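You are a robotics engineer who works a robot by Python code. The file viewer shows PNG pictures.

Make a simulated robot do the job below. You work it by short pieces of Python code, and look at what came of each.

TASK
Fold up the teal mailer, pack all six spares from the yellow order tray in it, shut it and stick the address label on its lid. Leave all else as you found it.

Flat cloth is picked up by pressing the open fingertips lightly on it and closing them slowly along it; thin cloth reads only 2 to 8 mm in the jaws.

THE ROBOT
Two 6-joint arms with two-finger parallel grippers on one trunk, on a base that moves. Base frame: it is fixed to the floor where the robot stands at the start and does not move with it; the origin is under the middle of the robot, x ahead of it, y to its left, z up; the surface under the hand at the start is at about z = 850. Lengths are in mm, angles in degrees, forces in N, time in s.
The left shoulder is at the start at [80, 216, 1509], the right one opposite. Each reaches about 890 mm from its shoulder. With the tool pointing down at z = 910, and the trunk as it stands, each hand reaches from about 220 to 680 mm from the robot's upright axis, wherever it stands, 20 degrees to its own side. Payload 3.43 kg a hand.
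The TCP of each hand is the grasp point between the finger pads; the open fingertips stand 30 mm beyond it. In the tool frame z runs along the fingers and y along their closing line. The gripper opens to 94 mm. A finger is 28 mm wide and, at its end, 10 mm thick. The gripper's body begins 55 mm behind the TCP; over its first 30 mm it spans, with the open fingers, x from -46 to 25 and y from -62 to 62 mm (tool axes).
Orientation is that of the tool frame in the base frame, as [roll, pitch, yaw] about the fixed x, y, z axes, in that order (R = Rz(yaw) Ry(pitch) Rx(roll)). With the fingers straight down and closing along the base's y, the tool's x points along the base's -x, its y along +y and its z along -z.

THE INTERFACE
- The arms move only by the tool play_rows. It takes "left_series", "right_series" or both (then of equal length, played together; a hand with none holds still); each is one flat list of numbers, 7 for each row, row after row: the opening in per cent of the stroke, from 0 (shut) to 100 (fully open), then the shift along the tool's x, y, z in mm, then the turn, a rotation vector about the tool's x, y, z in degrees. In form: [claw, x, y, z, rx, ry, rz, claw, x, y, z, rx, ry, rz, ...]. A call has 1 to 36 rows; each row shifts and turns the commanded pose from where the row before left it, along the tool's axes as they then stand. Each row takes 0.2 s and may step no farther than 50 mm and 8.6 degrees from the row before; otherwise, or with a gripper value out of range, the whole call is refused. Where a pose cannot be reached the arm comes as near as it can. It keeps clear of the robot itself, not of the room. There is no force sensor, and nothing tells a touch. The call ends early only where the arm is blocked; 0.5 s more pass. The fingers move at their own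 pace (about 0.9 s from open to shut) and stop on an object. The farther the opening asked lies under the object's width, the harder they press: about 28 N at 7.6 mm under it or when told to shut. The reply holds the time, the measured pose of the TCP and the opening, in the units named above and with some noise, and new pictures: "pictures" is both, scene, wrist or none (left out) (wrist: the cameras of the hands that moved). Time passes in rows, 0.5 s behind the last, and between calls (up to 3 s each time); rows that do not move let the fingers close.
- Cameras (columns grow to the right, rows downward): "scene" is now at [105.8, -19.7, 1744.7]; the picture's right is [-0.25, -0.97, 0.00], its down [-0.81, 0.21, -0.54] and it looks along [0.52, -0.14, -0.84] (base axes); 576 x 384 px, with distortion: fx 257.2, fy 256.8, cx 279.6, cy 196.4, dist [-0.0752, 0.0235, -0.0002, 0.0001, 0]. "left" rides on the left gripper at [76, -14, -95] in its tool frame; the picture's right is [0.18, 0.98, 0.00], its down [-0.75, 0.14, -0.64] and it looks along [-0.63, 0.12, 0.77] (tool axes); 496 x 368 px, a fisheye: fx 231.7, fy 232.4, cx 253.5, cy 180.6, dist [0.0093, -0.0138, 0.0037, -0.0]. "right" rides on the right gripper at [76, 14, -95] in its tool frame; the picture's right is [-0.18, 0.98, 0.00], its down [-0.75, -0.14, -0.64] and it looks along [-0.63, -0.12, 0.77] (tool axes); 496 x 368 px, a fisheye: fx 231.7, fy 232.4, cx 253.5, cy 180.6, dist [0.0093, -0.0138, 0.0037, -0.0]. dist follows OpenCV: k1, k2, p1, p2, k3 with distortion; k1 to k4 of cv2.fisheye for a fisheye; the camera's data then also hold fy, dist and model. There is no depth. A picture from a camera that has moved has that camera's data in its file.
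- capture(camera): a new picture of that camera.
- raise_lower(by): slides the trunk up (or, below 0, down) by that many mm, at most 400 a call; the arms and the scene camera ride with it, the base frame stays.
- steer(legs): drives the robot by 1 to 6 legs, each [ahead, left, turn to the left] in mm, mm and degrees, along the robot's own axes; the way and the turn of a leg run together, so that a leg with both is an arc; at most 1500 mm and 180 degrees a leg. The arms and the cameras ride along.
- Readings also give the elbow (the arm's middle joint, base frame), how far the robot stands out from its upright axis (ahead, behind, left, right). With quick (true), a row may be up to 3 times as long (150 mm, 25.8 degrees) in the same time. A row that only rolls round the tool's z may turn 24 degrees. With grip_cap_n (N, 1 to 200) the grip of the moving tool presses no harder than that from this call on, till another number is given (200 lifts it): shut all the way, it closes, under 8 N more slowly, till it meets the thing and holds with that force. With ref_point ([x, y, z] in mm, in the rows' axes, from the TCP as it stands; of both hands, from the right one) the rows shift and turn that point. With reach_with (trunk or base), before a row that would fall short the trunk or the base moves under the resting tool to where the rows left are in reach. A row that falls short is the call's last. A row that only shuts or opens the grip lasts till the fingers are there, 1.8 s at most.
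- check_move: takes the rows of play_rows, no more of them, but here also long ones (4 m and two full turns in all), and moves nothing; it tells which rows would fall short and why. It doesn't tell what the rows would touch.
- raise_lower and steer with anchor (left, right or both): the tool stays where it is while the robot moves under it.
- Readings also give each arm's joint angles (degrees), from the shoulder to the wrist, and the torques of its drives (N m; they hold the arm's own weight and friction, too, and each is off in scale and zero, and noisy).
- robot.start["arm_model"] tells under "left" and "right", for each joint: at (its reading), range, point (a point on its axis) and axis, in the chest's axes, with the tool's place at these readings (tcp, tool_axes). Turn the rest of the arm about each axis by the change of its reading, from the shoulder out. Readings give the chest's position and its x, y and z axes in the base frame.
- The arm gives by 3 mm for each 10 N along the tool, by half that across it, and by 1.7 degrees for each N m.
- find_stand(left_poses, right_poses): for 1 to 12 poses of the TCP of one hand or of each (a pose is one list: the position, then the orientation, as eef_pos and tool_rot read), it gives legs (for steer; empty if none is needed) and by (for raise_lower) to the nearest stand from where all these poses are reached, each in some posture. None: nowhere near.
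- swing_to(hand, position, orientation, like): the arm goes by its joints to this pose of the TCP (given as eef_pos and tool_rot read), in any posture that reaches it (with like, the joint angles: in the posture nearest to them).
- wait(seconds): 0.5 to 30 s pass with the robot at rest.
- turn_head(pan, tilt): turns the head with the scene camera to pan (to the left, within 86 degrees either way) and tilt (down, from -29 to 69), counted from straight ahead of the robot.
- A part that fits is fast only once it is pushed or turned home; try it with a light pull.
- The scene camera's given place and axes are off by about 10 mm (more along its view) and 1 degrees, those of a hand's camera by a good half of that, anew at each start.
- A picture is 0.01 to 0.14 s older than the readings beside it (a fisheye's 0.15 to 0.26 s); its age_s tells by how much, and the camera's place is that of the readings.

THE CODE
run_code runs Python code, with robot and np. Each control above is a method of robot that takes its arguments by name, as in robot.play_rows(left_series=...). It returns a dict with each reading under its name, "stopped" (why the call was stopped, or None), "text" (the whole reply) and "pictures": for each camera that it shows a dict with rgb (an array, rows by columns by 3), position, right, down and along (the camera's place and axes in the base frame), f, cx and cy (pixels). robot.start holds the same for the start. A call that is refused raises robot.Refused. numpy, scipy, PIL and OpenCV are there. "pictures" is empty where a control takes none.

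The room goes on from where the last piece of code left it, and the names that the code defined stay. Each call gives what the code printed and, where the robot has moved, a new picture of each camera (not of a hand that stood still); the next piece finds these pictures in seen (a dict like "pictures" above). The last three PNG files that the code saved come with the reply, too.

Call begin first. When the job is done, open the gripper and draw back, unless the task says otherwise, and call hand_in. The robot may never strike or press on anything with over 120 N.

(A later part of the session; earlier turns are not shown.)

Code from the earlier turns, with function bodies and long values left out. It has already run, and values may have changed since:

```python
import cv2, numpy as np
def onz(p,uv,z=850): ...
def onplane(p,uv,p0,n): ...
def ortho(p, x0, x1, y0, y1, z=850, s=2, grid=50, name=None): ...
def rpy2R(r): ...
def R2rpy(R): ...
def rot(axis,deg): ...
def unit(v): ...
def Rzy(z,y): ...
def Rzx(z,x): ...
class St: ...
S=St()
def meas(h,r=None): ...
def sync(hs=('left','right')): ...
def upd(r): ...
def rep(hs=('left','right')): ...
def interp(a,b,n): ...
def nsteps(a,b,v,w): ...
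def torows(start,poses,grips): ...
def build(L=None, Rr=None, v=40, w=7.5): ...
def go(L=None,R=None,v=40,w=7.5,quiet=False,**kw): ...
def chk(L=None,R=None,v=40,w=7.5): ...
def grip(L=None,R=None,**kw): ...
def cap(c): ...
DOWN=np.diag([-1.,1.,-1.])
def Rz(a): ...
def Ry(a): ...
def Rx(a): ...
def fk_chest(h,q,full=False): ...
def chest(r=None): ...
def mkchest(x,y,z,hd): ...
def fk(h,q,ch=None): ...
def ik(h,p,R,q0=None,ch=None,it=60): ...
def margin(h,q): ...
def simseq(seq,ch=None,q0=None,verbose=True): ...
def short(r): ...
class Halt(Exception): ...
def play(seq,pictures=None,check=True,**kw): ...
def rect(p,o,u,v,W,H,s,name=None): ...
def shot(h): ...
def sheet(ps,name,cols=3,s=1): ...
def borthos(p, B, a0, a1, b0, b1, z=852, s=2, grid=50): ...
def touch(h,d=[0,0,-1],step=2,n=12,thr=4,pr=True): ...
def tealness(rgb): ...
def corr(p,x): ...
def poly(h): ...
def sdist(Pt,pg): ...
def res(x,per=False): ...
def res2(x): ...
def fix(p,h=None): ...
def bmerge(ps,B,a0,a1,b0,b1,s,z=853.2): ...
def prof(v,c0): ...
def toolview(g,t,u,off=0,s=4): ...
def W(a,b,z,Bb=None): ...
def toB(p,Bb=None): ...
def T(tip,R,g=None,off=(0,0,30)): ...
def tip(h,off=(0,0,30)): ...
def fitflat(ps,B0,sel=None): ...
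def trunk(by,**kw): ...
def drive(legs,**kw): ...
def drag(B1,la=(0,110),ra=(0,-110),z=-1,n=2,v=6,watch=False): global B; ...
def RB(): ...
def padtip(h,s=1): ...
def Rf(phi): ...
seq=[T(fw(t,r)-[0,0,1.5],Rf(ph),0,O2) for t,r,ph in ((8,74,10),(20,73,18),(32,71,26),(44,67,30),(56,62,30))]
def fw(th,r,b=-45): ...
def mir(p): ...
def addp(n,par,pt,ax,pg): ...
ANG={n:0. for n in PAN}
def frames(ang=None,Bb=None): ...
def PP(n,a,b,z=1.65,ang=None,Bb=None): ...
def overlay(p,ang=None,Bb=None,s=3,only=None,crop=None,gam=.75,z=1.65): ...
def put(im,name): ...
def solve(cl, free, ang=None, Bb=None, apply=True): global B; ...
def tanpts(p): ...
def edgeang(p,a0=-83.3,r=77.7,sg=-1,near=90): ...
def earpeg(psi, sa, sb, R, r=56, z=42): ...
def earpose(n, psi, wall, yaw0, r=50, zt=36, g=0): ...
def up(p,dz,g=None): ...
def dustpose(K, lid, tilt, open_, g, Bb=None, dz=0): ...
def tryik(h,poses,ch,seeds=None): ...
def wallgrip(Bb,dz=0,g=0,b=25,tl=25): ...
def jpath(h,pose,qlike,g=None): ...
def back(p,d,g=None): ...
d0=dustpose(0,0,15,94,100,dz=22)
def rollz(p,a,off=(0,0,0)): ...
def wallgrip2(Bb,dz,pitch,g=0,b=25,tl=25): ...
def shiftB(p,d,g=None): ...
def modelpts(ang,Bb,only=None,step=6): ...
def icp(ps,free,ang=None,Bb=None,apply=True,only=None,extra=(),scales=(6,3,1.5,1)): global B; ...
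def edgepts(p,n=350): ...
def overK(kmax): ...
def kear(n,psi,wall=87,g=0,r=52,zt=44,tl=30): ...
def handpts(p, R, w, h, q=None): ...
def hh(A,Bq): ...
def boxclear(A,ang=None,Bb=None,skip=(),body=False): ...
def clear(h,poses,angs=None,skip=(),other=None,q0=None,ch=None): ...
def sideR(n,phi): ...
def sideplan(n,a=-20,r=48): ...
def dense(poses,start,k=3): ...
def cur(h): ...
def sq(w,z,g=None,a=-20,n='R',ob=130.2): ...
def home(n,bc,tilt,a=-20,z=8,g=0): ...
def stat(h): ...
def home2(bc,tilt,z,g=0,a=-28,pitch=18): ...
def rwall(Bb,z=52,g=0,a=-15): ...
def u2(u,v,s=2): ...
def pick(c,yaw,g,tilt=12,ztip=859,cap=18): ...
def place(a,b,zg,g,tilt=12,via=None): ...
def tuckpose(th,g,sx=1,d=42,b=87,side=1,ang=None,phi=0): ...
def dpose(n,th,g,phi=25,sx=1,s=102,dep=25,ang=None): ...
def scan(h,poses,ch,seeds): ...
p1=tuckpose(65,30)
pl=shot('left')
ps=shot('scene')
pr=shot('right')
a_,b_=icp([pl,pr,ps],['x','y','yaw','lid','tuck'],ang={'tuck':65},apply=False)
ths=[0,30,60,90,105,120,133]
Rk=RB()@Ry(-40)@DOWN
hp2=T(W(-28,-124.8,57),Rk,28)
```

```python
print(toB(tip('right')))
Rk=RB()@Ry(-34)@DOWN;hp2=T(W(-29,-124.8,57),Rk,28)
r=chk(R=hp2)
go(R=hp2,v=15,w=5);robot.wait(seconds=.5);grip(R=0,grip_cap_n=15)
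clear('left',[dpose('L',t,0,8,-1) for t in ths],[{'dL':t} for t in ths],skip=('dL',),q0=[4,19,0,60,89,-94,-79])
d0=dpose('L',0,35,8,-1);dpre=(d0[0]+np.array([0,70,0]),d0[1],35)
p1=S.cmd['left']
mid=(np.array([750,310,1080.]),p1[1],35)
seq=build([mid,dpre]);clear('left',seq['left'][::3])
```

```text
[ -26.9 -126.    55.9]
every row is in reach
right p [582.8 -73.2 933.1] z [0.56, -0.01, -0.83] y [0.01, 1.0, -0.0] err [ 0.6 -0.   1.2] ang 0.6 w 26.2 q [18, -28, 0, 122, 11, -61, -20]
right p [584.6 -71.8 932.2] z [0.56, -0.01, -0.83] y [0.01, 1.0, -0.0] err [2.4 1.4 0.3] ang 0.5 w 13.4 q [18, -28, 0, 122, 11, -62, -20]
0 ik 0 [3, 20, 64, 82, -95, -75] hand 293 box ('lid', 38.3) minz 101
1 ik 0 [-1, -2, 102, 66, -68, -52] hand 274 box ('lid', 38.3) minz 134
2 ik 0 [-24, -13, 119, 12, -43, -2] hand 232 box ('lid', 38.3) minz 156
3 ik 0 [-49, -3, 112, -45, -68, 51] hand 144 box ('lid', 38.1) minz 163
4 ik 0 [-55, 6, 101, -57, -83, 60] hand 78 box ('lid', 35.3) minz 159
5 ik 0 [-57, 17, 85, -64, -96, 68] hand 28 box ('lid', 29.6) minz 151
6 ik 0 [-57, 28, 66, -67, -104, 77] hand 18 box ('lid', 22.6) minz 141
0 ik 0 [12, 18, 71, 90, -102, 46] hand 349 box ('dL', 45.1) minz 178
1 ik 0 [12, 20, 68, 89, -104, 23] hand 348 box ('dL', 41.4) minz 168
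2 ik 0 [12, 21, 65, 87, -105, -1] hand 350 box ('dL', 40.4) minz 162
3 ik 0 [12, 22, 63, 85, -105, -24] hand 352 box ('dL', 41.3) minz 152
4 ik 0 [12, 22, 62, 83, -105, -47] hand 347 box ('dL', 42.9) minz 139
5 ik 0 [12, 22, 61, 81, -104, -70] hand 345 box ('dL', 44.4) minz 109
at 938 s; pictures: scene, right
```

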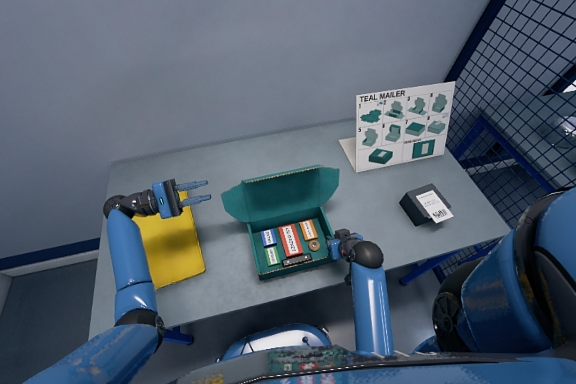

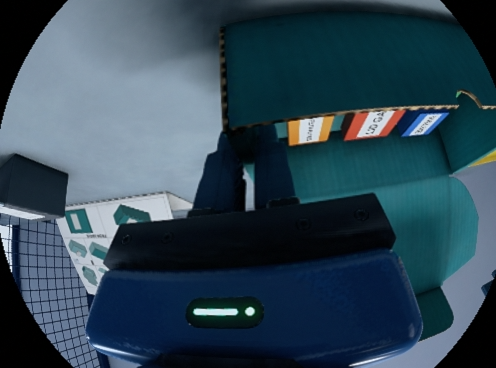

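```python
PH=14
clear('left',[dpose('L',t,0,PH,-1) for t in ths[3:]],[{'dL':t} for t in ths[3:]],skip=('dL',),q0=[-49,-3,0,112,-45,-68,51])
d0=dpose('L',0,35,PH,-1);dpre=(d0[0]+np.array([0,70,0]),d0[1],35)
go(L=[mid,dpre],v=30);robot.wait(seconds=.5)
pl=shot('left');put(overlay(pl,s=2,only=['lid','tuck','K','dL']),'a.png')
go(L=d0,v=15);robot.wait(seconds=.5);grip(L=0,grip_cap_n=200);upd(robot.wait(seconds=.5));rep()
pl=shot('left');put(overlay(pl,s=2,only=['lid','tuck','K','dL']),'b.png')
```

```text
0 ik 0 [-47, -1, 114, -39, -73, 45] hand 152 box ('lid', 37.1) minz 179
1 ik 0 [-53, 8, 103, -51, -87, 56] hand 90 box ('lid', 34.3) minz 175
2 ik 0 [-56, 18, 87, -59, -98, 65] hand 44 box ('lid', 28.7) minz 167
3 ik 0 [-56, 28, 68, -62, -106, 75] hand 36 box ('lid', 21.9) minz 157
left p [ 754.8  310.2 1033.1] z [-0.09, -0.97, -0.23] y [0.93, 0.0, -0.36] err [ 0.1 -0.5  1.9] ang 0.4 w 32.9 q [11, 22, 0, 65, 76, -105, -75]
left p [ 754.2  239.3 1033.5] z [-0.09, -0.97, -0.23] y [0.93, 0.0, -0.36] err [-0.5 -1.4  2.3] ang 0.3 w 32.9 q [3, 21, 0, 68, 76, -97, -71]
left p [ 754.3  239.7 1033. ] z [-0.09, -0.97, -0.23] y [0.93, 0.0, -0.37] err [-0.4 -1.   1.8] ang 0.2 w 6.0 q [3, 21, 0, 68, 76, -97, -71]
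left p [ 754.3  239.7 1033. ] z [-0.09, -0.97, -0.23] y [0.93, 0.0, -0.36] err [-0.4 -1.   1.8] ang 0.2 w 6.0 q [3, 21, 0, 68, 76, -97, -71]
right p [584.6 -71.8 932.2] z [0.56, -0.01, -0.83] y [0.01, 1.0, -0.0] err [2.4 1.4 0.3] ang 0.5 w 13.4 q [18, -28, 0, 122, 11, -62, -20]
at 946 s; pictures: scene, left, a.png, b.png
```

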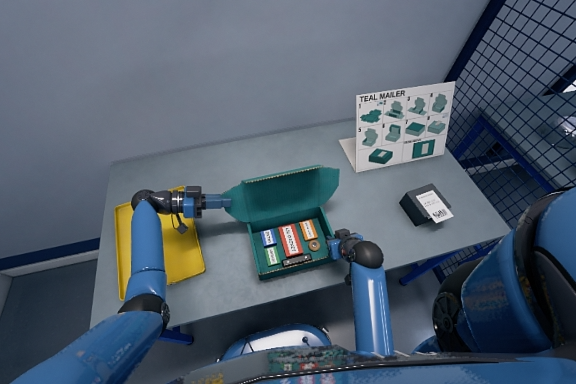

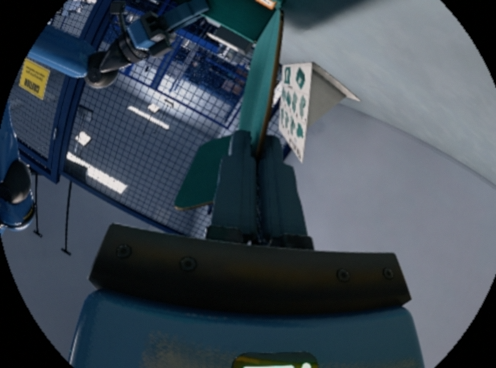

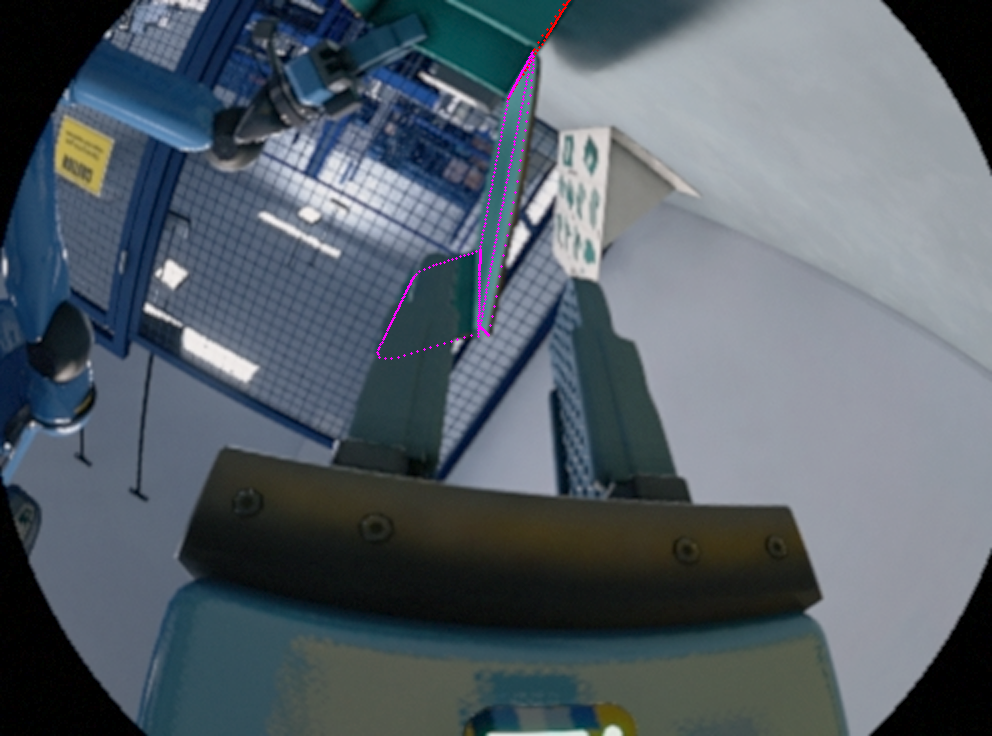

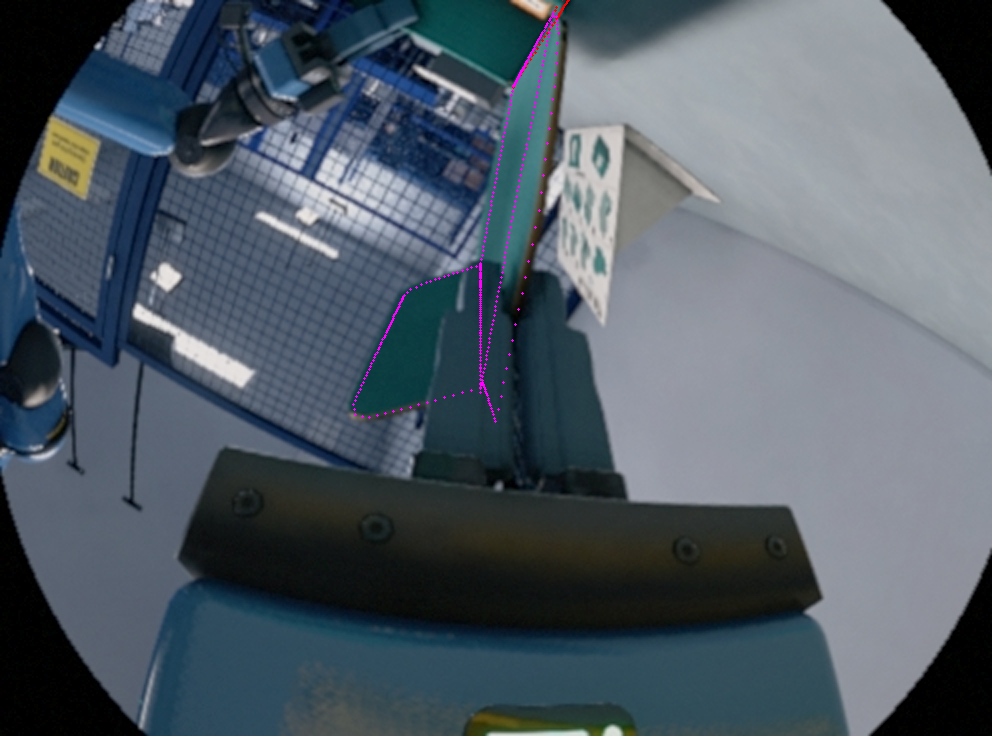

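```python
grip(L=20,quiet=True)
DL=lambda t,g=0: dpose('L',t,g,PH,-1,dep=20.5)
go(L=DL(0,20),v=10,quiet=True);robot.wait(seconds=.5);grip(L=0);upd(robot.wait(seconds=.5))
r=chk(L=[DL(t) for t in range(5,136,5)],v=40,w=7.5)
go(L=[DL(t) for t in range(5,91,5)],v=15,w=5.5);upd(robot.wait(seconds=.5));rep()
pl=shot('left');ps=shot('scene');put(overlay(pl,{'dL':90},s=2,only=['lid','tuck','K','dL','iL','pL']),'a.png');put(overlay(ps,{'dL':90},s=5,crop=(180,120,400,300)),'c.png')
```

```text
left p [ 754.3  244.8 1032.6] z [-0.08, -0.97, -0.23] y [0.93, 0.01, -0.36] err [-0.4 -0.4  1.4] ang 0.7 w 1.8 q [3, 20, 0, 68, 76, -97, -72]
every row is in reach
left p [ 685.2  167.  1060.7] z [0.82, 0.01, -0.57] y [-0.0, 1.0, 0.0] err [ 1.7 -1.6  1.4] ang 0.7 w 1.8 q [-48, -1, 0, 114, -40, -74, 46]
left p [ 685.4  167.3 1060.7] z [0.82, 0.01, -0.57] y [-0.01, 1.0, 0.0] err [ 1.9 -1.3  1.4] ang 0.6 w 1.8 q [-48, -1, 0, 114, -40, -74, 46]
right p [584.2 -72.1 932.2] z [0.56, -0.01, -0.83] y [0.01, 1.0, -0.0] err [2.  1.1 0.3] ang 0.6 w 13.4 q [18, -28, 0, 122, 11, -62, -20]
at 955 s; pictures: scene, left, a.png, c.png
```

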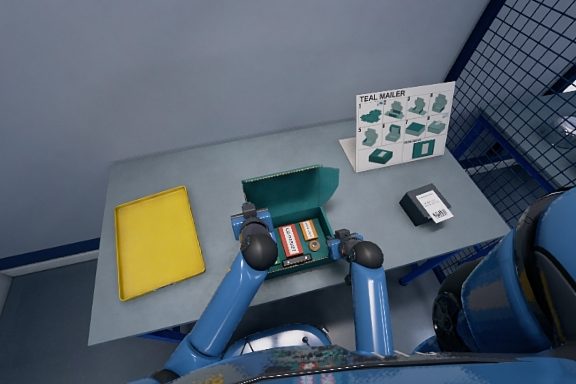

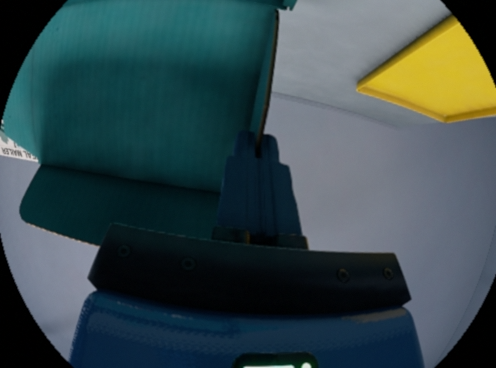

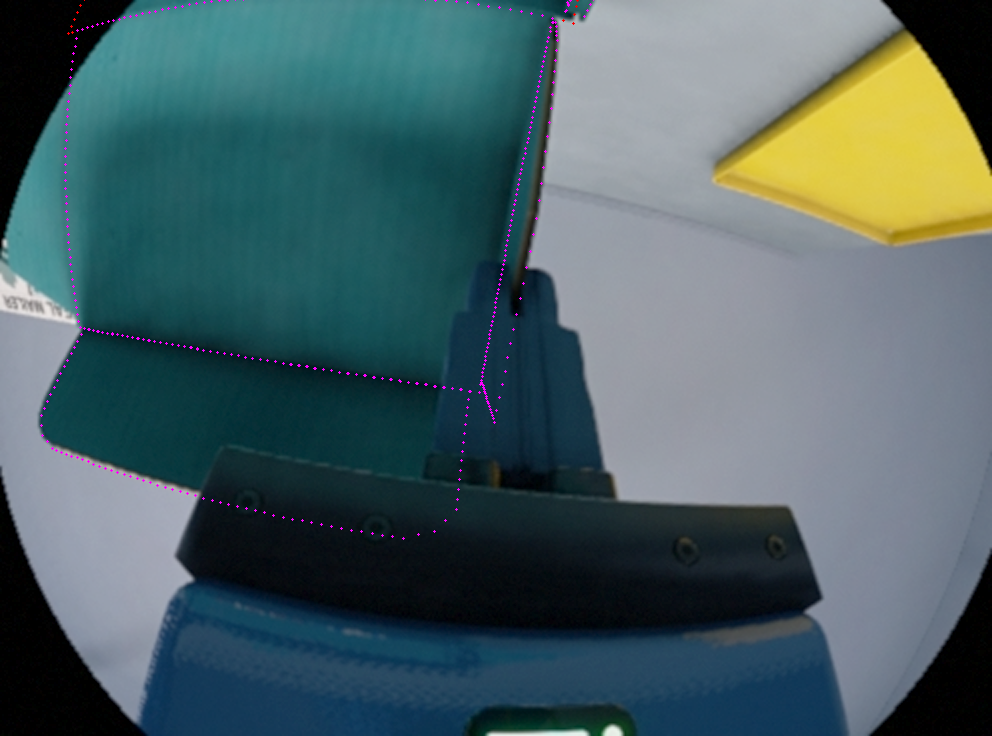

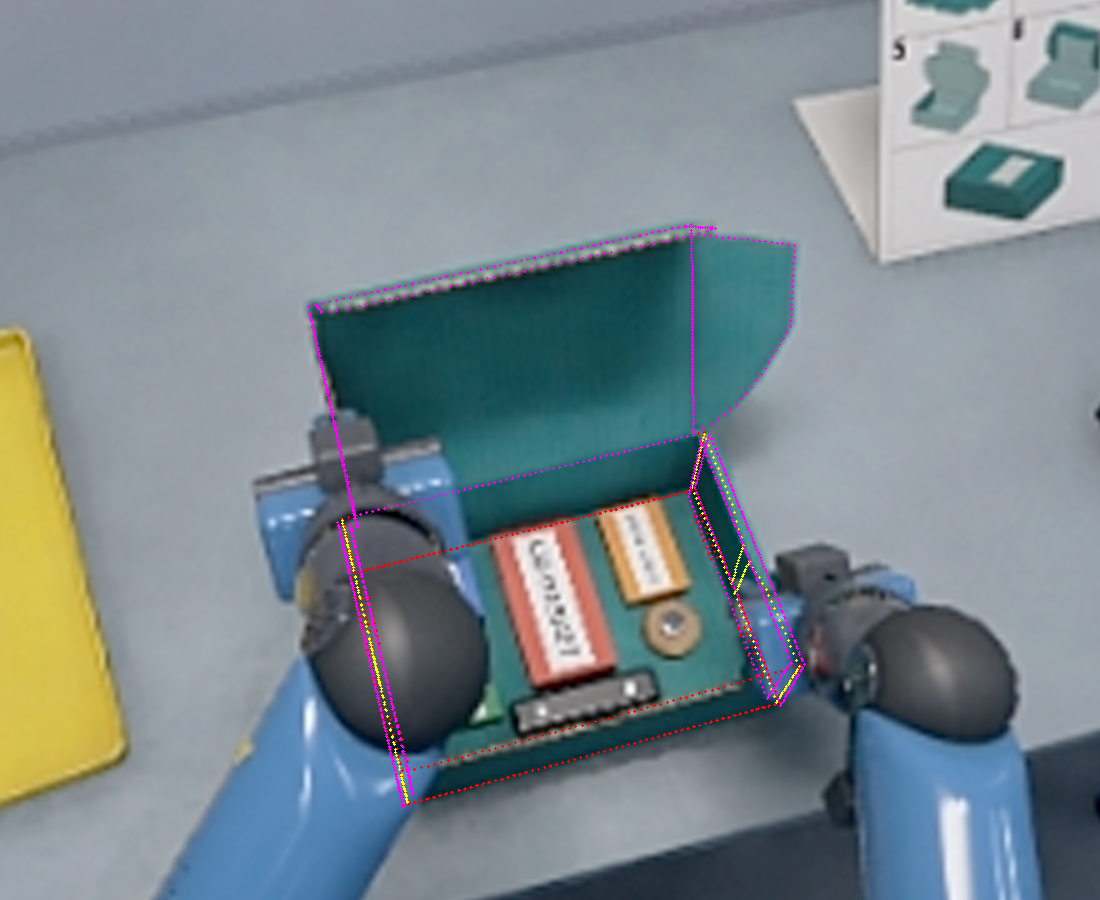

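```python
go(L=[DL(t) for t in (95,100,105,110,115,120,124,128,132)],v=15,w=5.5);upd(robot.wait(seconds=.5))
pl=shot('left');put(overlay(pl,{'dL':132},s=2,only=['lid','tuck','K','dL','iL','pL']),'a.png')
go(L=[DL(t) for t in (126,120,114,108,102,96,90)],v=15,w=6.5,quiet=True);robot.wait(seconds=.5)
grip(L=25,quiet=True);robot.wait(seconds=.5)
pl=shot('left');put(overlay(pl,{'dL':90},s=2,only=['lid','tuck','K','dL','iL','pL']),'b.png')
p1=DL(90,25)
go(L=(p1[0]-p1[1][:,2]*50,p1[1],25),v=20);robot.wait(seconds=.5)
pl=shot('left');put(overlay(pl,{'dL':90},s=2,only=['lid','tuck','K','dL','iL','pL']),'c.png')
```

```text
left p [ 703.2  115.6 1054.2] z [0.59, 0.65, -0.48] y [-0.62, 0.74, 0.24] err [ 1.4 -1.7  2.1] ang 0.5 w 1.8 q [-56, 28, 0, 69, -62, -106, 74]
left p [ 643.3  169.2 1088.1] z [0.81, -0.0, -0.58] y [0.0, 1.0, -0.0] err [ 0.5  0.6 -0.2] ang 0.2 w 23.9 q [-54, -4, 0, 123, -41, -81, 46]
at 964 s; pictures: scene, left, a.png, b.png, c.png
```

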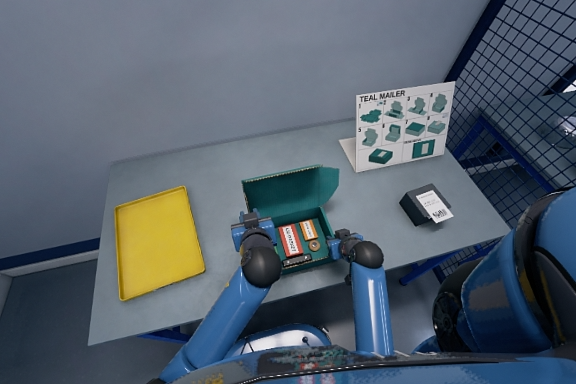

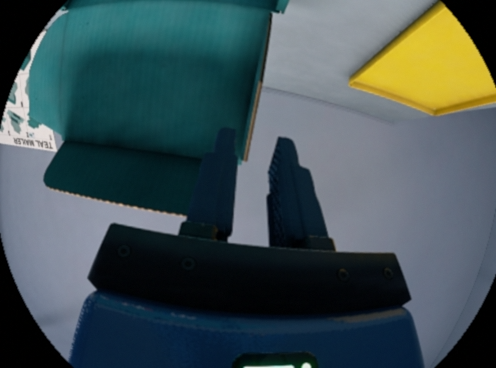

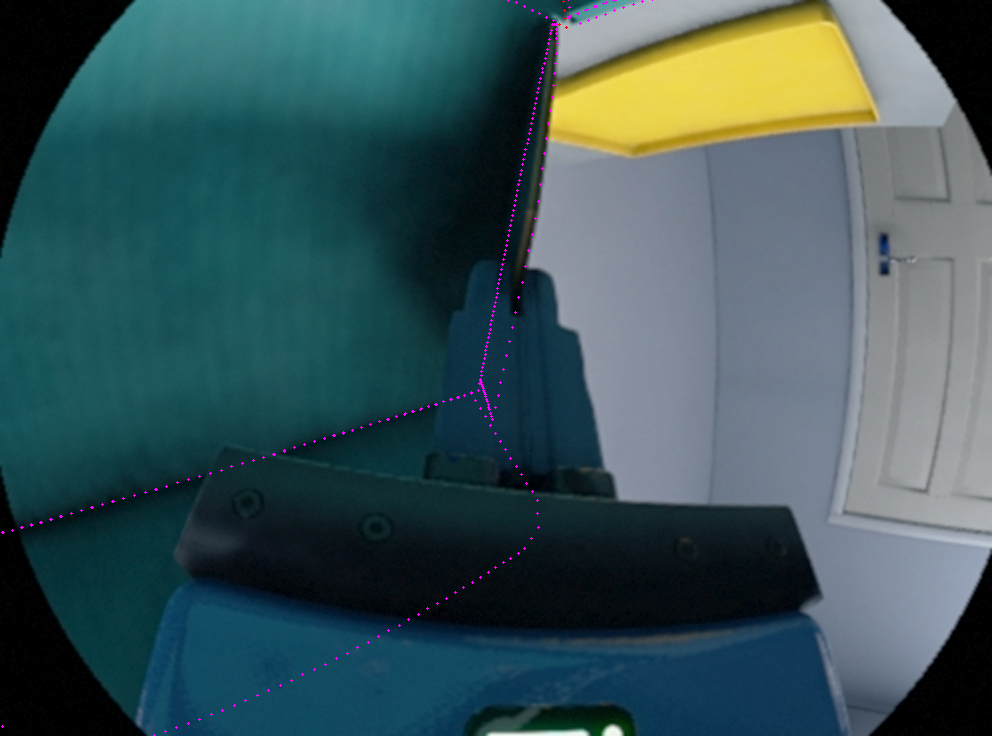

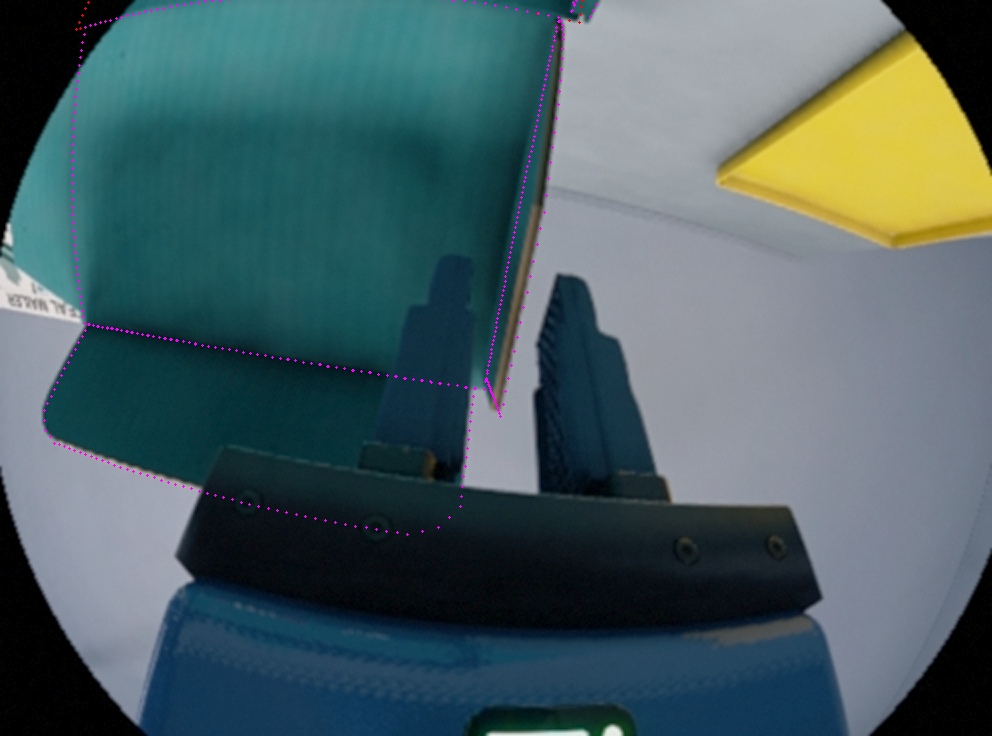

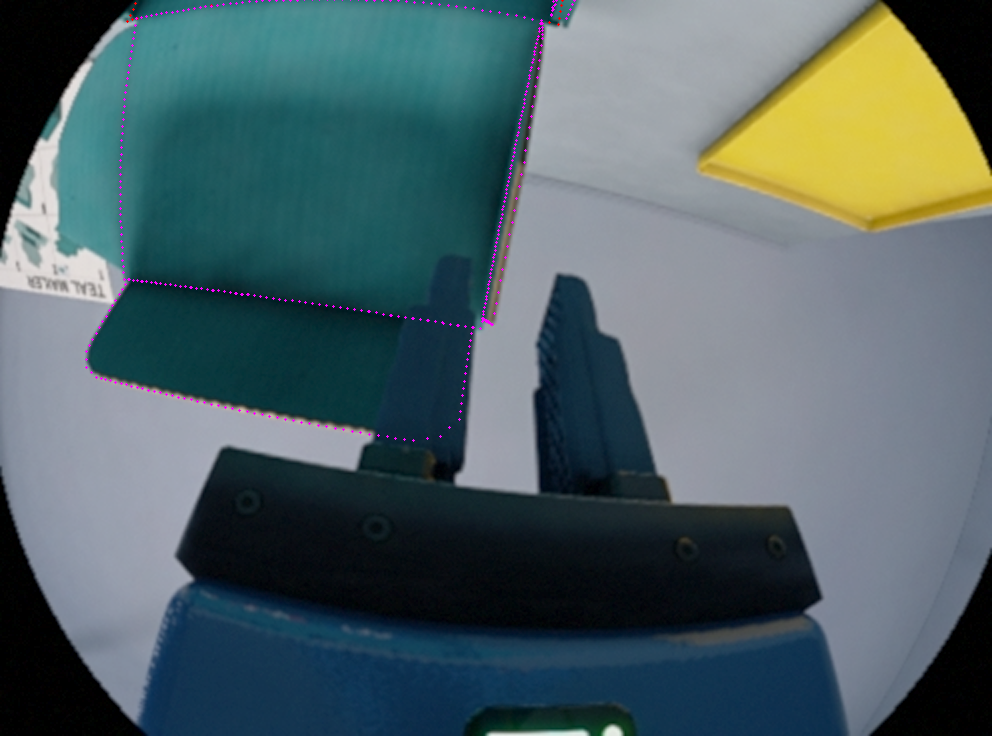

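```python
ANG['dL']=91
grip(R=30,quiet=True)
Rk2=RB()@Ry(-25)@DOWN
go(R=[T(W(-40,-124.8,100),Rk2,30),T(W(-35,-140,185),Rk2,30)],L=[T(W(-10,135,200),RB()@Ry(-40)@DOWN,30),T(W(-20,170,195),RB()@Ry(-28)@DOWN,30)],v=25,grip_cap_n=200)
c0,C0=chest();hd=np.degrees(np.arctan2(C0[1,0],C0[0,0]));print(c0,hd)
d=Rz(hd).T@np.array([212-c0[0],-99-c0[1],0])
drive([[float(d[0]),float(d[1]),float(-hd)]])
c0,C0=chest();print(c0,np.degrees(np.arctan2(C0[1,0],C0[0,0])));rep()
```

```text
left p [ 593.9  221.8 1072.6] z [0.47, -0.0, -0.88] y [0.0, 1.0, -0.0] err [-0.   0.2  1.1] ang 0.3 w 27.9 q [-44, -5, 0, 132, -20, -106, 35]
right p [ 580.7  -89.2 1059.5] z [0.43, -0.0, -0.9] y [0.0, 1.0, 0.0] err [ 0.4 -0.8 -2.7] ang 0.4 w 28.2 q [20, -17, 0, 142, 9, -101, -17]
[ 213.9  201.2 1452.3] -0.14896869105850194
base [213.7, -91.6, -0.3] None
[ 213.2  -95.1 1452.3] -0.16042776338628537
left p [ 591.1  -73.7 1072.7] z [0.47, -0.0, -0.88] y [0.0, 1.0, 0.0] err [0. 0. 0.] ang 0.0 w 27.9 q [-44, -5, 0, 132, -20, -106, 35]
right p [ 579.1 -383.5 1060.4] z [0.43, -0.01, -0.9] y [0.01, 1.0, -0.0] err [0. 0. 0.] ang 0.0 w 28.2 q [20, -17, 0, 142, 8, -101, -16]
at 969 s; pictures: scene, right, left
```

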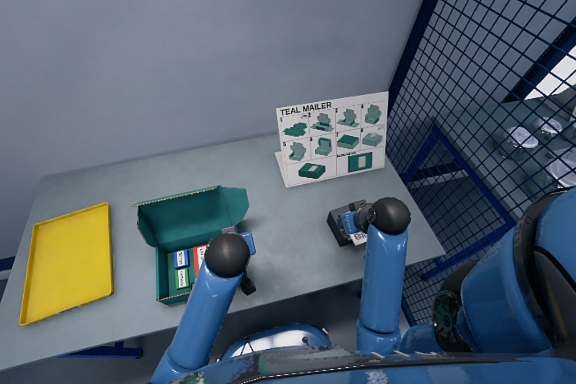

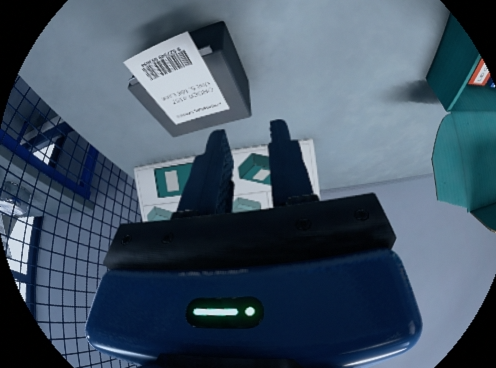

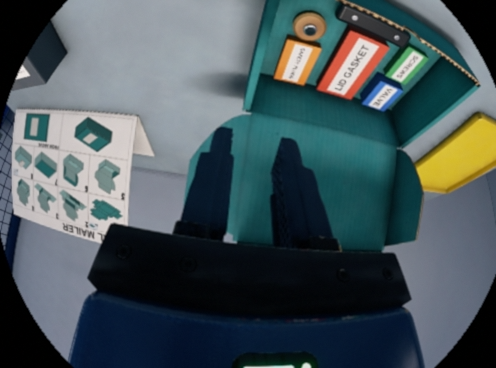

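```python
LB=[shot('right')];ps=shot('scene');pl=shot('left')
print(onz(fix(ps),[(286,187),(385,169)],850)); print(onplane(fix(ps),[(276,108),(387,92)],(940,0,0),(1,0,0)))
put(overlay(pl,s=2),'a.png')
DR=lambda t,g=0: dpose('R',t,g,PH,-1,dep=20.5)
seedsR=[[3,21,0,68,-76,-97,71],[-3,21,0,68,-76,-97,71],[3,21,0,68,76,-97,-71],[3,21,0,68,76,-97,71]]
m,qs=scan('right',[DR(t) for t in range(0,136,15)],chest(),seedsR);print(m,np.round(qs[0]),np.round(qs[-1]))
d0=DR(0,35);dpre=(d0[0]+np.array([0,-60,0]),d0[1],35)
jp=jpath('right',dpre,qs[0],35);clear('right',jp[::2])
for p_,R_,g_ in jp[::2]:
    q,e=ik('right',p_,R_,qs[0]);A=handpts(p_,R_,30,'right');print(p_, 'maxx %.0f'%(A[:,0]+A[:,3]).max())
```

```text
[[ 871.4 -293.1  850. ]
 [ 852.3 -717.8  850. ]]
[[ 940.  -273.8 1178.7]
 [ 940.  -651.1 1170.3]]
7.514294241408706 [  3.  21.   0.  66.  76. -98. -72.] [ -56.   30.    0.   65.  -62. -107.   76.]
q1 [  10.5   22.7    0.    64.1   75.6 -104.7  -74.8] tip range [ 612.5 -363.   965.3] [ 752.1 -172.9 1024.5]
0 ik 0 [19, -13, 135, 14, -101, -21] hand 200 box ('dR', 236.7) minz 155
1 ik 0 [17, -7, 122, 25, -102, -31] hand 190 box ('dR', 185.2) minz 122
2 ik 0 [16, 0, 109, 36, -102, -41] hand 182 box ('dR', 141.2) minz 103
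3 ik 0 [14, 6, 96, 48, -103, -50] hand 160 box ('dR', 102.6) minz 100
4 ik 0 [13, 13, 84, 59, -104, -60] hand 144 box ('dR', 69.5) minz 112
5 ik 0 [11, 19, 71, 70, -104, -70] hand 137 box ('dR', 47.1) minz 116
[ 600.7 -366.4 1039.8] maxx 627
[ 638.1 -330.7 1008.6] maxx 667
[ 669.1 -295.4  991.4] maxx 702
[ 695.6 -262.6  988. ] maxx 740
[ 719.6 -234.   997.4] maxx 772
[ 742.9 -211.1 1017.7] maxx 808
at 971 s; pictures: scene, a.png
```

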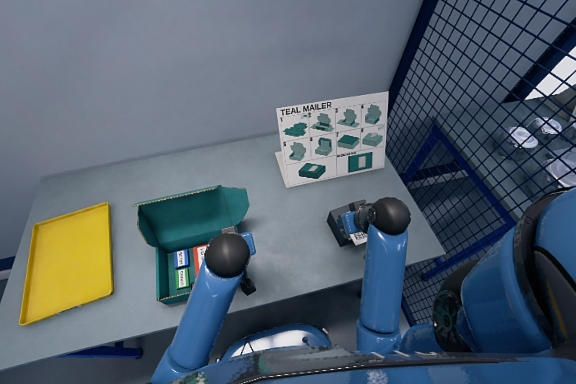

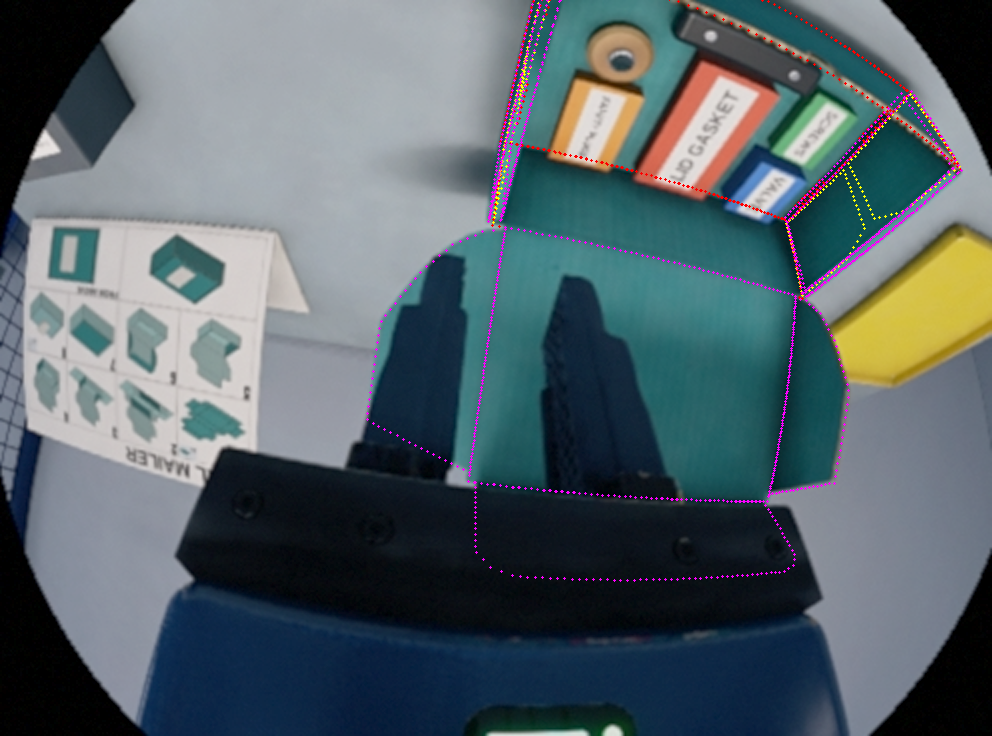

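```python
Rk=RB()@Ry(-32)@DOWN
hl=[T(W(-25,60,190),RB()@Ry(-25)@DOWN,30),T(W(-35,124.8,170),RB()@Ry(-24)@DOWN,30),T(W(-38,124.8,105),RB()@Ry(-28)@DOWN,30)]
clear('left',hl+[T(W(-29,124.8,57),Rk,30)])
r=chk(L=hl+[T(W(-29,124.8,57),Rk,30)])
if 'every row' in r['text']:
    go(L=hl,v=30);robot.wait(seconds=.5)
    pl=shot('left');put(overlay(pl,s=2,only=['pL','F','iL','sL']),'a.png')
    n=len(jp);jp2=[(p_+np.array([0,0,50*np.sin(np.pi*(k+1)/n)]),R_,g_) for k,(p_,R_,g_) in enumerate(jp)]
    go(R=jp2);robot.wait(seconds=.5)
    pr=shot('right');put(overlay(pr,s=2,only=['lid','tuck','K','dR']),'b.png')
```

```text
0 ik 0 [-2, -16, 143, -1, -101, 2] hand 315 box ('dL', 74.5) minz 184
1 ik 0 [15, -18, 140, 6, -99, -13] hand 292 box ('dL', 71.9) minz 164
2 ik 0 [17, -25, 131, 8, -79, -16] hand 281 box ('iL', 22.6) minz 98
3 ik 0 [17, -27, 122, 10, -65, -19] hand 279 box ('iL', 8.5) minz 50
every row is in reach
left p [574.5 178.1 980.1] z [0.47, -0.0, -0.88] y [-0.0, 1.0, -0.0] err [-1.4  1.7 -1.4] ang 0.1 w 27.9 q [16, -25, 0, 132, 8, -79, -16]
right p [ 755.4 -200.  1032.5] z [-0.09, 0.97, -0.23] y [-0.93, 0.0, 0.37] err [0.7 2.  1.3] ang 0.3 w 33.3 q [10, 23, 0, 64, 76, -105, -74]
at 981 s; pictures: scene, right, left, a.png, b.png
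```

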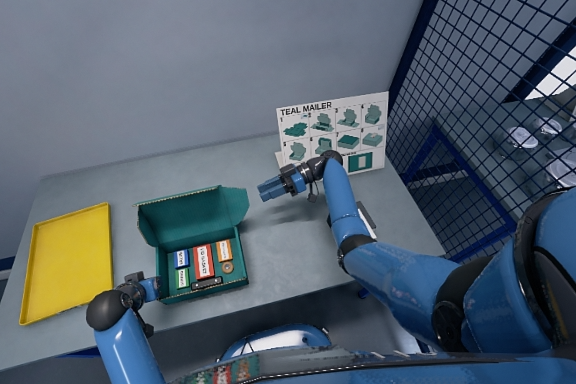

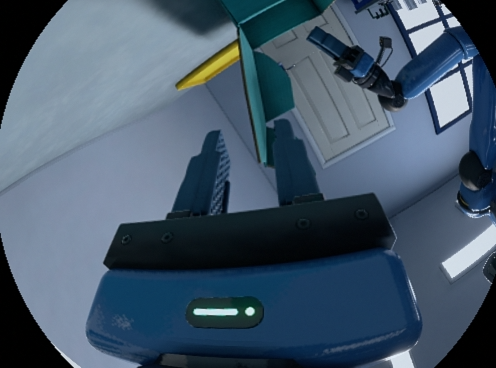

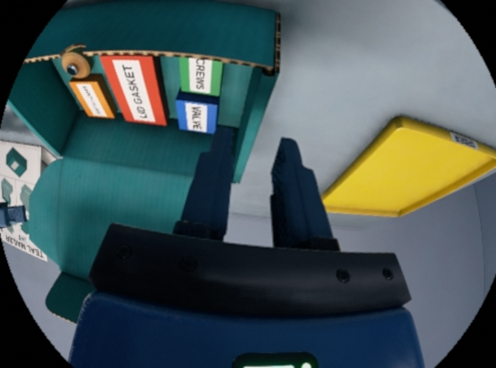

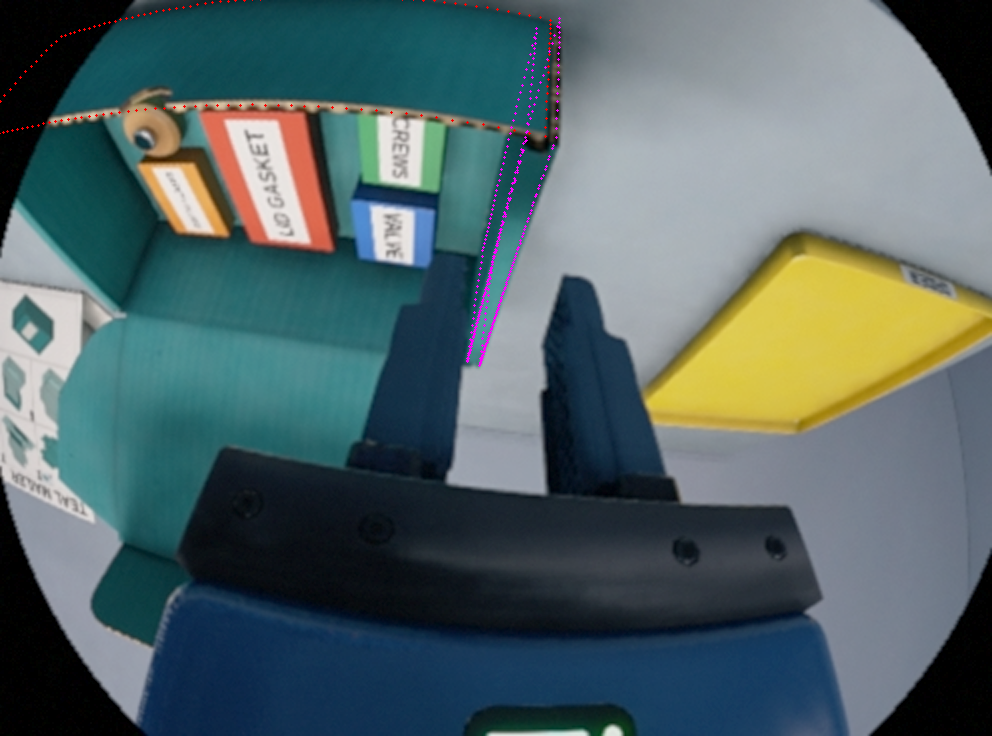

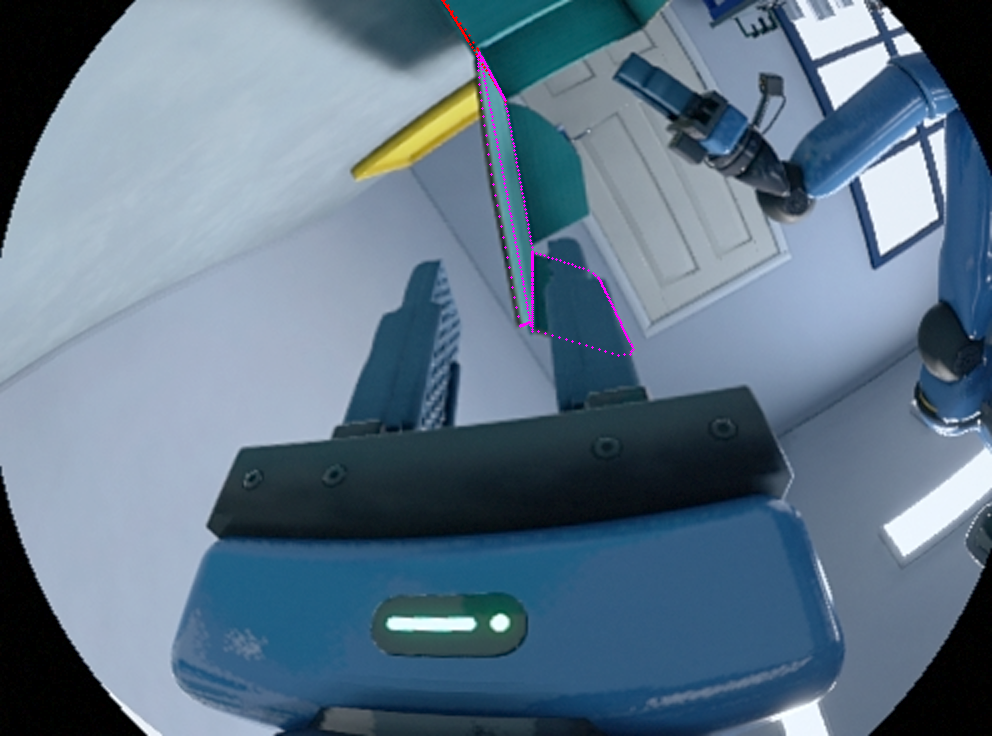

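```python
go(L=T(W(-29,124.8,57),Rk,30),R=DR(0,35),v=15);robot.wait(seconds=.5)
grip(L=0,grip_cap_n=15);grip(R=0,grip_cap_n=200);upd(robot.wait(seconds=.5));rep()
clear('right',[DR(t) for t in ths],[{'dR':t} for t in ths],skip=('dR',))
r=chk(R=[DR(t) for t in range(5,136,5)])
if 'every row' in r['text'] and S.last['right_grip_width']<4:
    go(R=[DR(t) for t in range(5,91,5)],v=15,w=5.5);upd(robot.wait(seconds=.5));rep()
    pr=shot('right');ps=shot('scene');put(overlay(pr,{'dR':90},s=2,only=['lid','tuck','K','dR','iR','pR']),'a.png')
```

```text
left p [582.7 175.  933.4] z [0.53, 0.0, -0.85] y [-0.0, 1.0, -0.0] err [-0.4 -1.4  1. ] ang 0.2 w 27.9 q [16, -27, 0, 122, 10, -65, -18]
right p [ 754.6 -139.9 1031.5] z [-0.09, 0.97, -0.23] y [-0.93, 0.0, 0.37] err [-0.1  2.1  0.3] ang 0.4 w 33.3 q [3, 21, 0, 66, 76, -98, -72]
left p [583.1 175.3 933.5] z [0.53, -0.0, -0.85] y [-0.0, 1.0, -0.0] err [-0.  -1.1  1.1] ang 0.2 w 13.5 q [17, -27, 0, 122, 10, -65, -18]
right p [ 754.6 -140.1 1031. ] z [-0.09, 0.97, -0.22] y [-0.93, -0.0, 0.37] err [-0.1  1.9 -0.2] ang 0.2 w 6.0 q [4, 22, 0, 66, 77, -98, -72]
left p [583.1 175.4 933.5] z [0.53, -0.0, -0.85] y [-0.0, 1.0, -0.0] err [-0.  -1.   1.1] ang 0.2 w 13.5 q [17, -27, 0, 122, 10, -65, -18]
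right p [ 754.6 -140.1 1031. ] z [-0.09, 0.97, -0.22] y [-0.93, -0.0, 0.37] err [-0.1  1.9 -0.2] ang 0.2 w 6.0 q [4, 22, 0, 66, 77, -98, -72]
0 ik 0 [4, 21, 66, 76, -98, -73] hand 297 box ('lid', 41.8) minz 115
1 ik 0 [-1, 0, 104, 60, -74, -47] hand 277 box ('lid', 41.8) minz 150
2 ik 0 [-22, -11, 121, 13, -54, -2] hand 236 box ('lid', 41.8) minz 174
3 ik 0 [-47, -2, 115, -39, -73, 45] hand 151 box ('lid', 41.6) minz 181
4 ik 0 [-54, 7, 103, -51, -87, 56] hand 86 box ('lid', 38.6) minz 177
5 ik 0 [-56, 18, 87, -59, -99, 65] hand 37 box ('lid', 32.6) minz 169
6 ik 0 [-56, 28, 69, -62, -106, 75] hand 26 box ('lid', 25.2) minz 158
every row is in reach
at 986 s; pictures: scene, right, left
```

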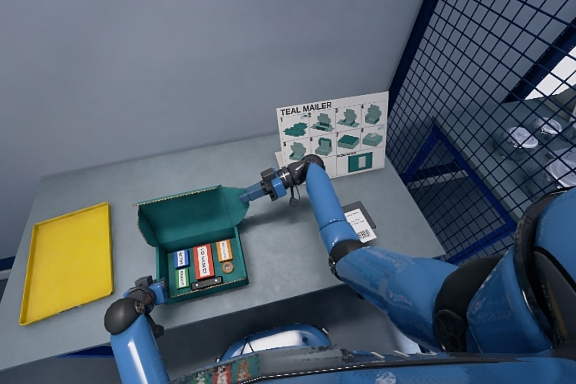

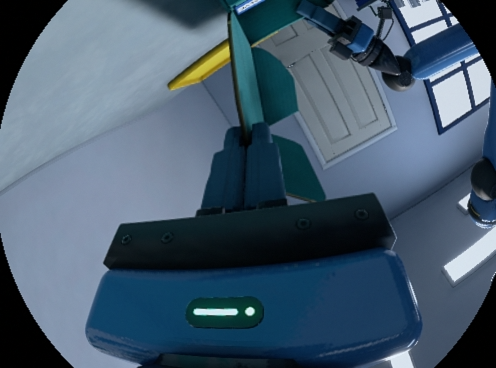

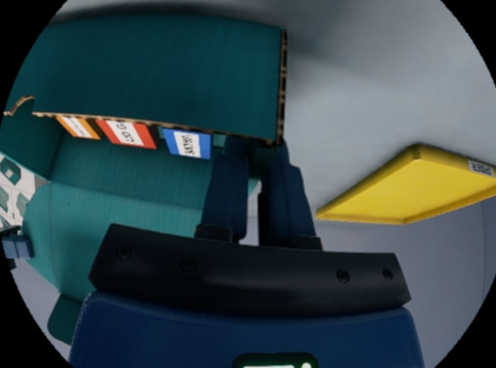

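```python
DR=lambda t,g=0: dpose('R',t,g,PH,-1,dep=18)
grip(R=20,quiet=True);go(R=dpose('R',0,20,PH,-1,dep=16.5),v=10,quiet=True);robot.wait(seconds=.5);grip(R=0);upd(robot.wait(seconds=.5))
if S.last['right_grip_width']<4:
    go(R=[DR(t) for t in range(5,91,5)],v=15,w=5.5);upd(robot.wait(seconds=.5));rep()
    pr=shot('right');ps=shot('scene');put(overlay(pr,{'dR':90},s=2,only=['lid','tuck','K','dR','iR','pR']),'a.png')
```

```text
right p [ 754.7 -143.1 1030.9] z [-0.09, 0.97, -0.22] y [-0.93, 0.0, 0.36] err [-0.   2.9 -0.3] ang 0.3 w 2.1 q [4, 21, 0, 66, 77, -98, -73]
right p [ 680.   -65.7 1060.1] z [0.82, -0.0, -0.57] y [0.0, 1.0, -0.0] err [-1.1 -0.3 -0.1] ang 0.6 w 2.1 q [-48, -2, 0, 115, -39, -74, 46]
left p [581.9 176.3 931.2] z [0.53, 0.0, -0.85] y [-0.0, 1.0, -0.0] err [-1.2 -0.1 -1.2] ang 0.1 w 13.5 q [16, -27, 0, 122, 9, -65, -18]
right p [ 680.2  -65.9 1060. ] z [0.82, -0.0, -0.57] y [0.0, 1.0, -0.0] err [-0.9 -0.5 -0.2] ang 0.6 w 2.1 q [-48, -2, 0, 115, -39, -74, 45]
at 995 s; pictures: scene, right, a.png
```

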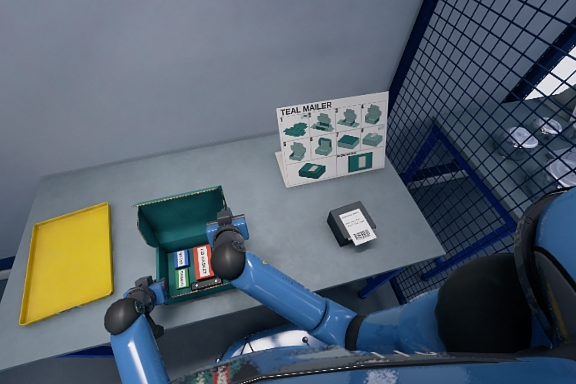

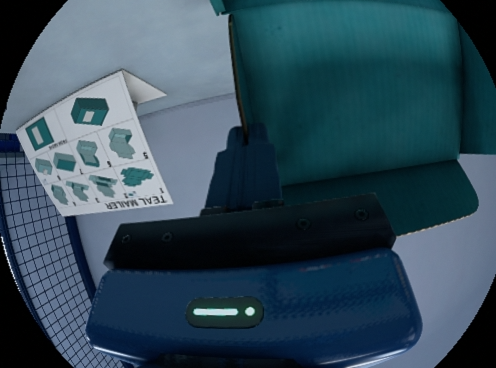

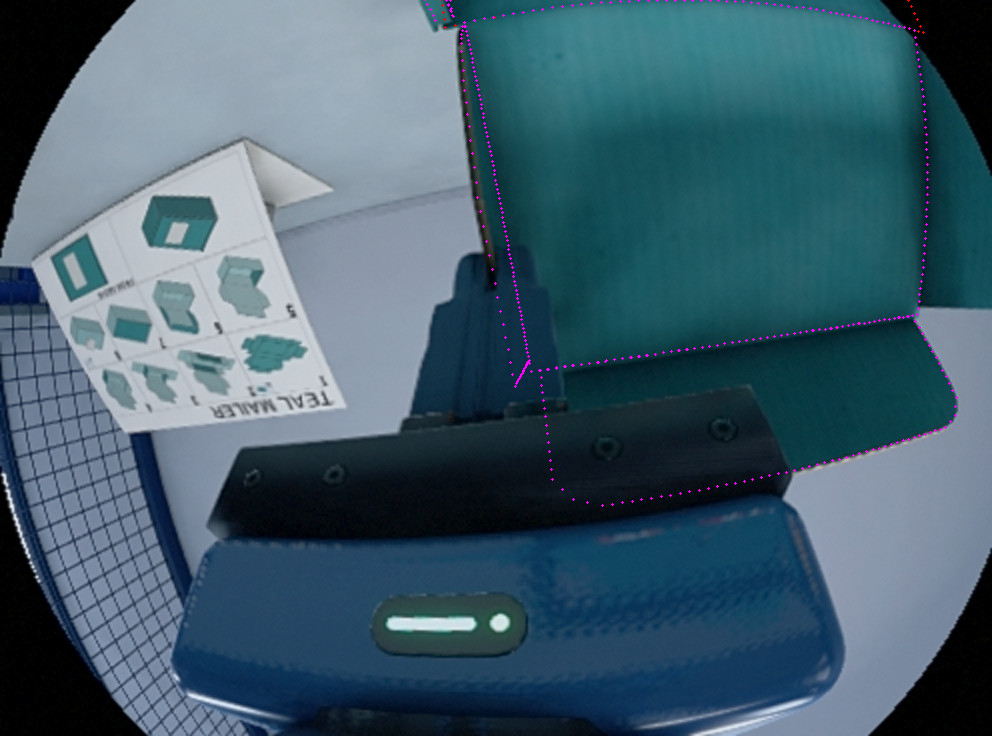

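```python
go(R=[DR(t) for t in (95,100,105,110,115,120,124,128,132)],v=15,w=5.5);upd(robot.wait(seconds=.5))
pr=shot('right');put(overlay(pr,{'dR':132},s=2,only=['lid','tuck','K','dR']),'a.png')
go(R=[DR(t) for t in (126,120,114,108,102,96,90)],v=15,w=6.5,quiet=True);robot.wait(seconds=.5)
grip(R=25,quiet=True);robot.wait(seconds=.5)
pr=shot('right');put(overlay(pr,{'dR':90},s=2,only=['lid','tuck','K','dR','iR','pR']),'b.png')
p1=DR(90,25)
go(R=(p1[0]-p1[1][:,2]*50,p1[1],25),v=20);robot.wait(seconds=.5)
pr=shot('right');put(overlay(pr,{'dR':90},s=2,only=['lid','tuck','K','dR','dL','iR','pR']),'c.png')
```

```text
right p [ 700.7  -12.5 1052.9] z [0.59, -0.65, -0.47] y [0.63, 0.74, -0.24] err [ 0.7 -0.   0.1] ang 1.1 w 2.1 q [-56, 27, 0, 70, -62, -106, 74]
right p [ 638.7  -64.5 1087.8] z [0.81, 0.0, -0.58] y [-0.0, 1.0, -0.0] err [-1.7  0.9 -1.5] ang 0.3 w 23.9 q [-54, -5, 0, 124, -41, -82, 45]
at 1004 s; pictures: scene, right, a.png, b.png, c.png
```

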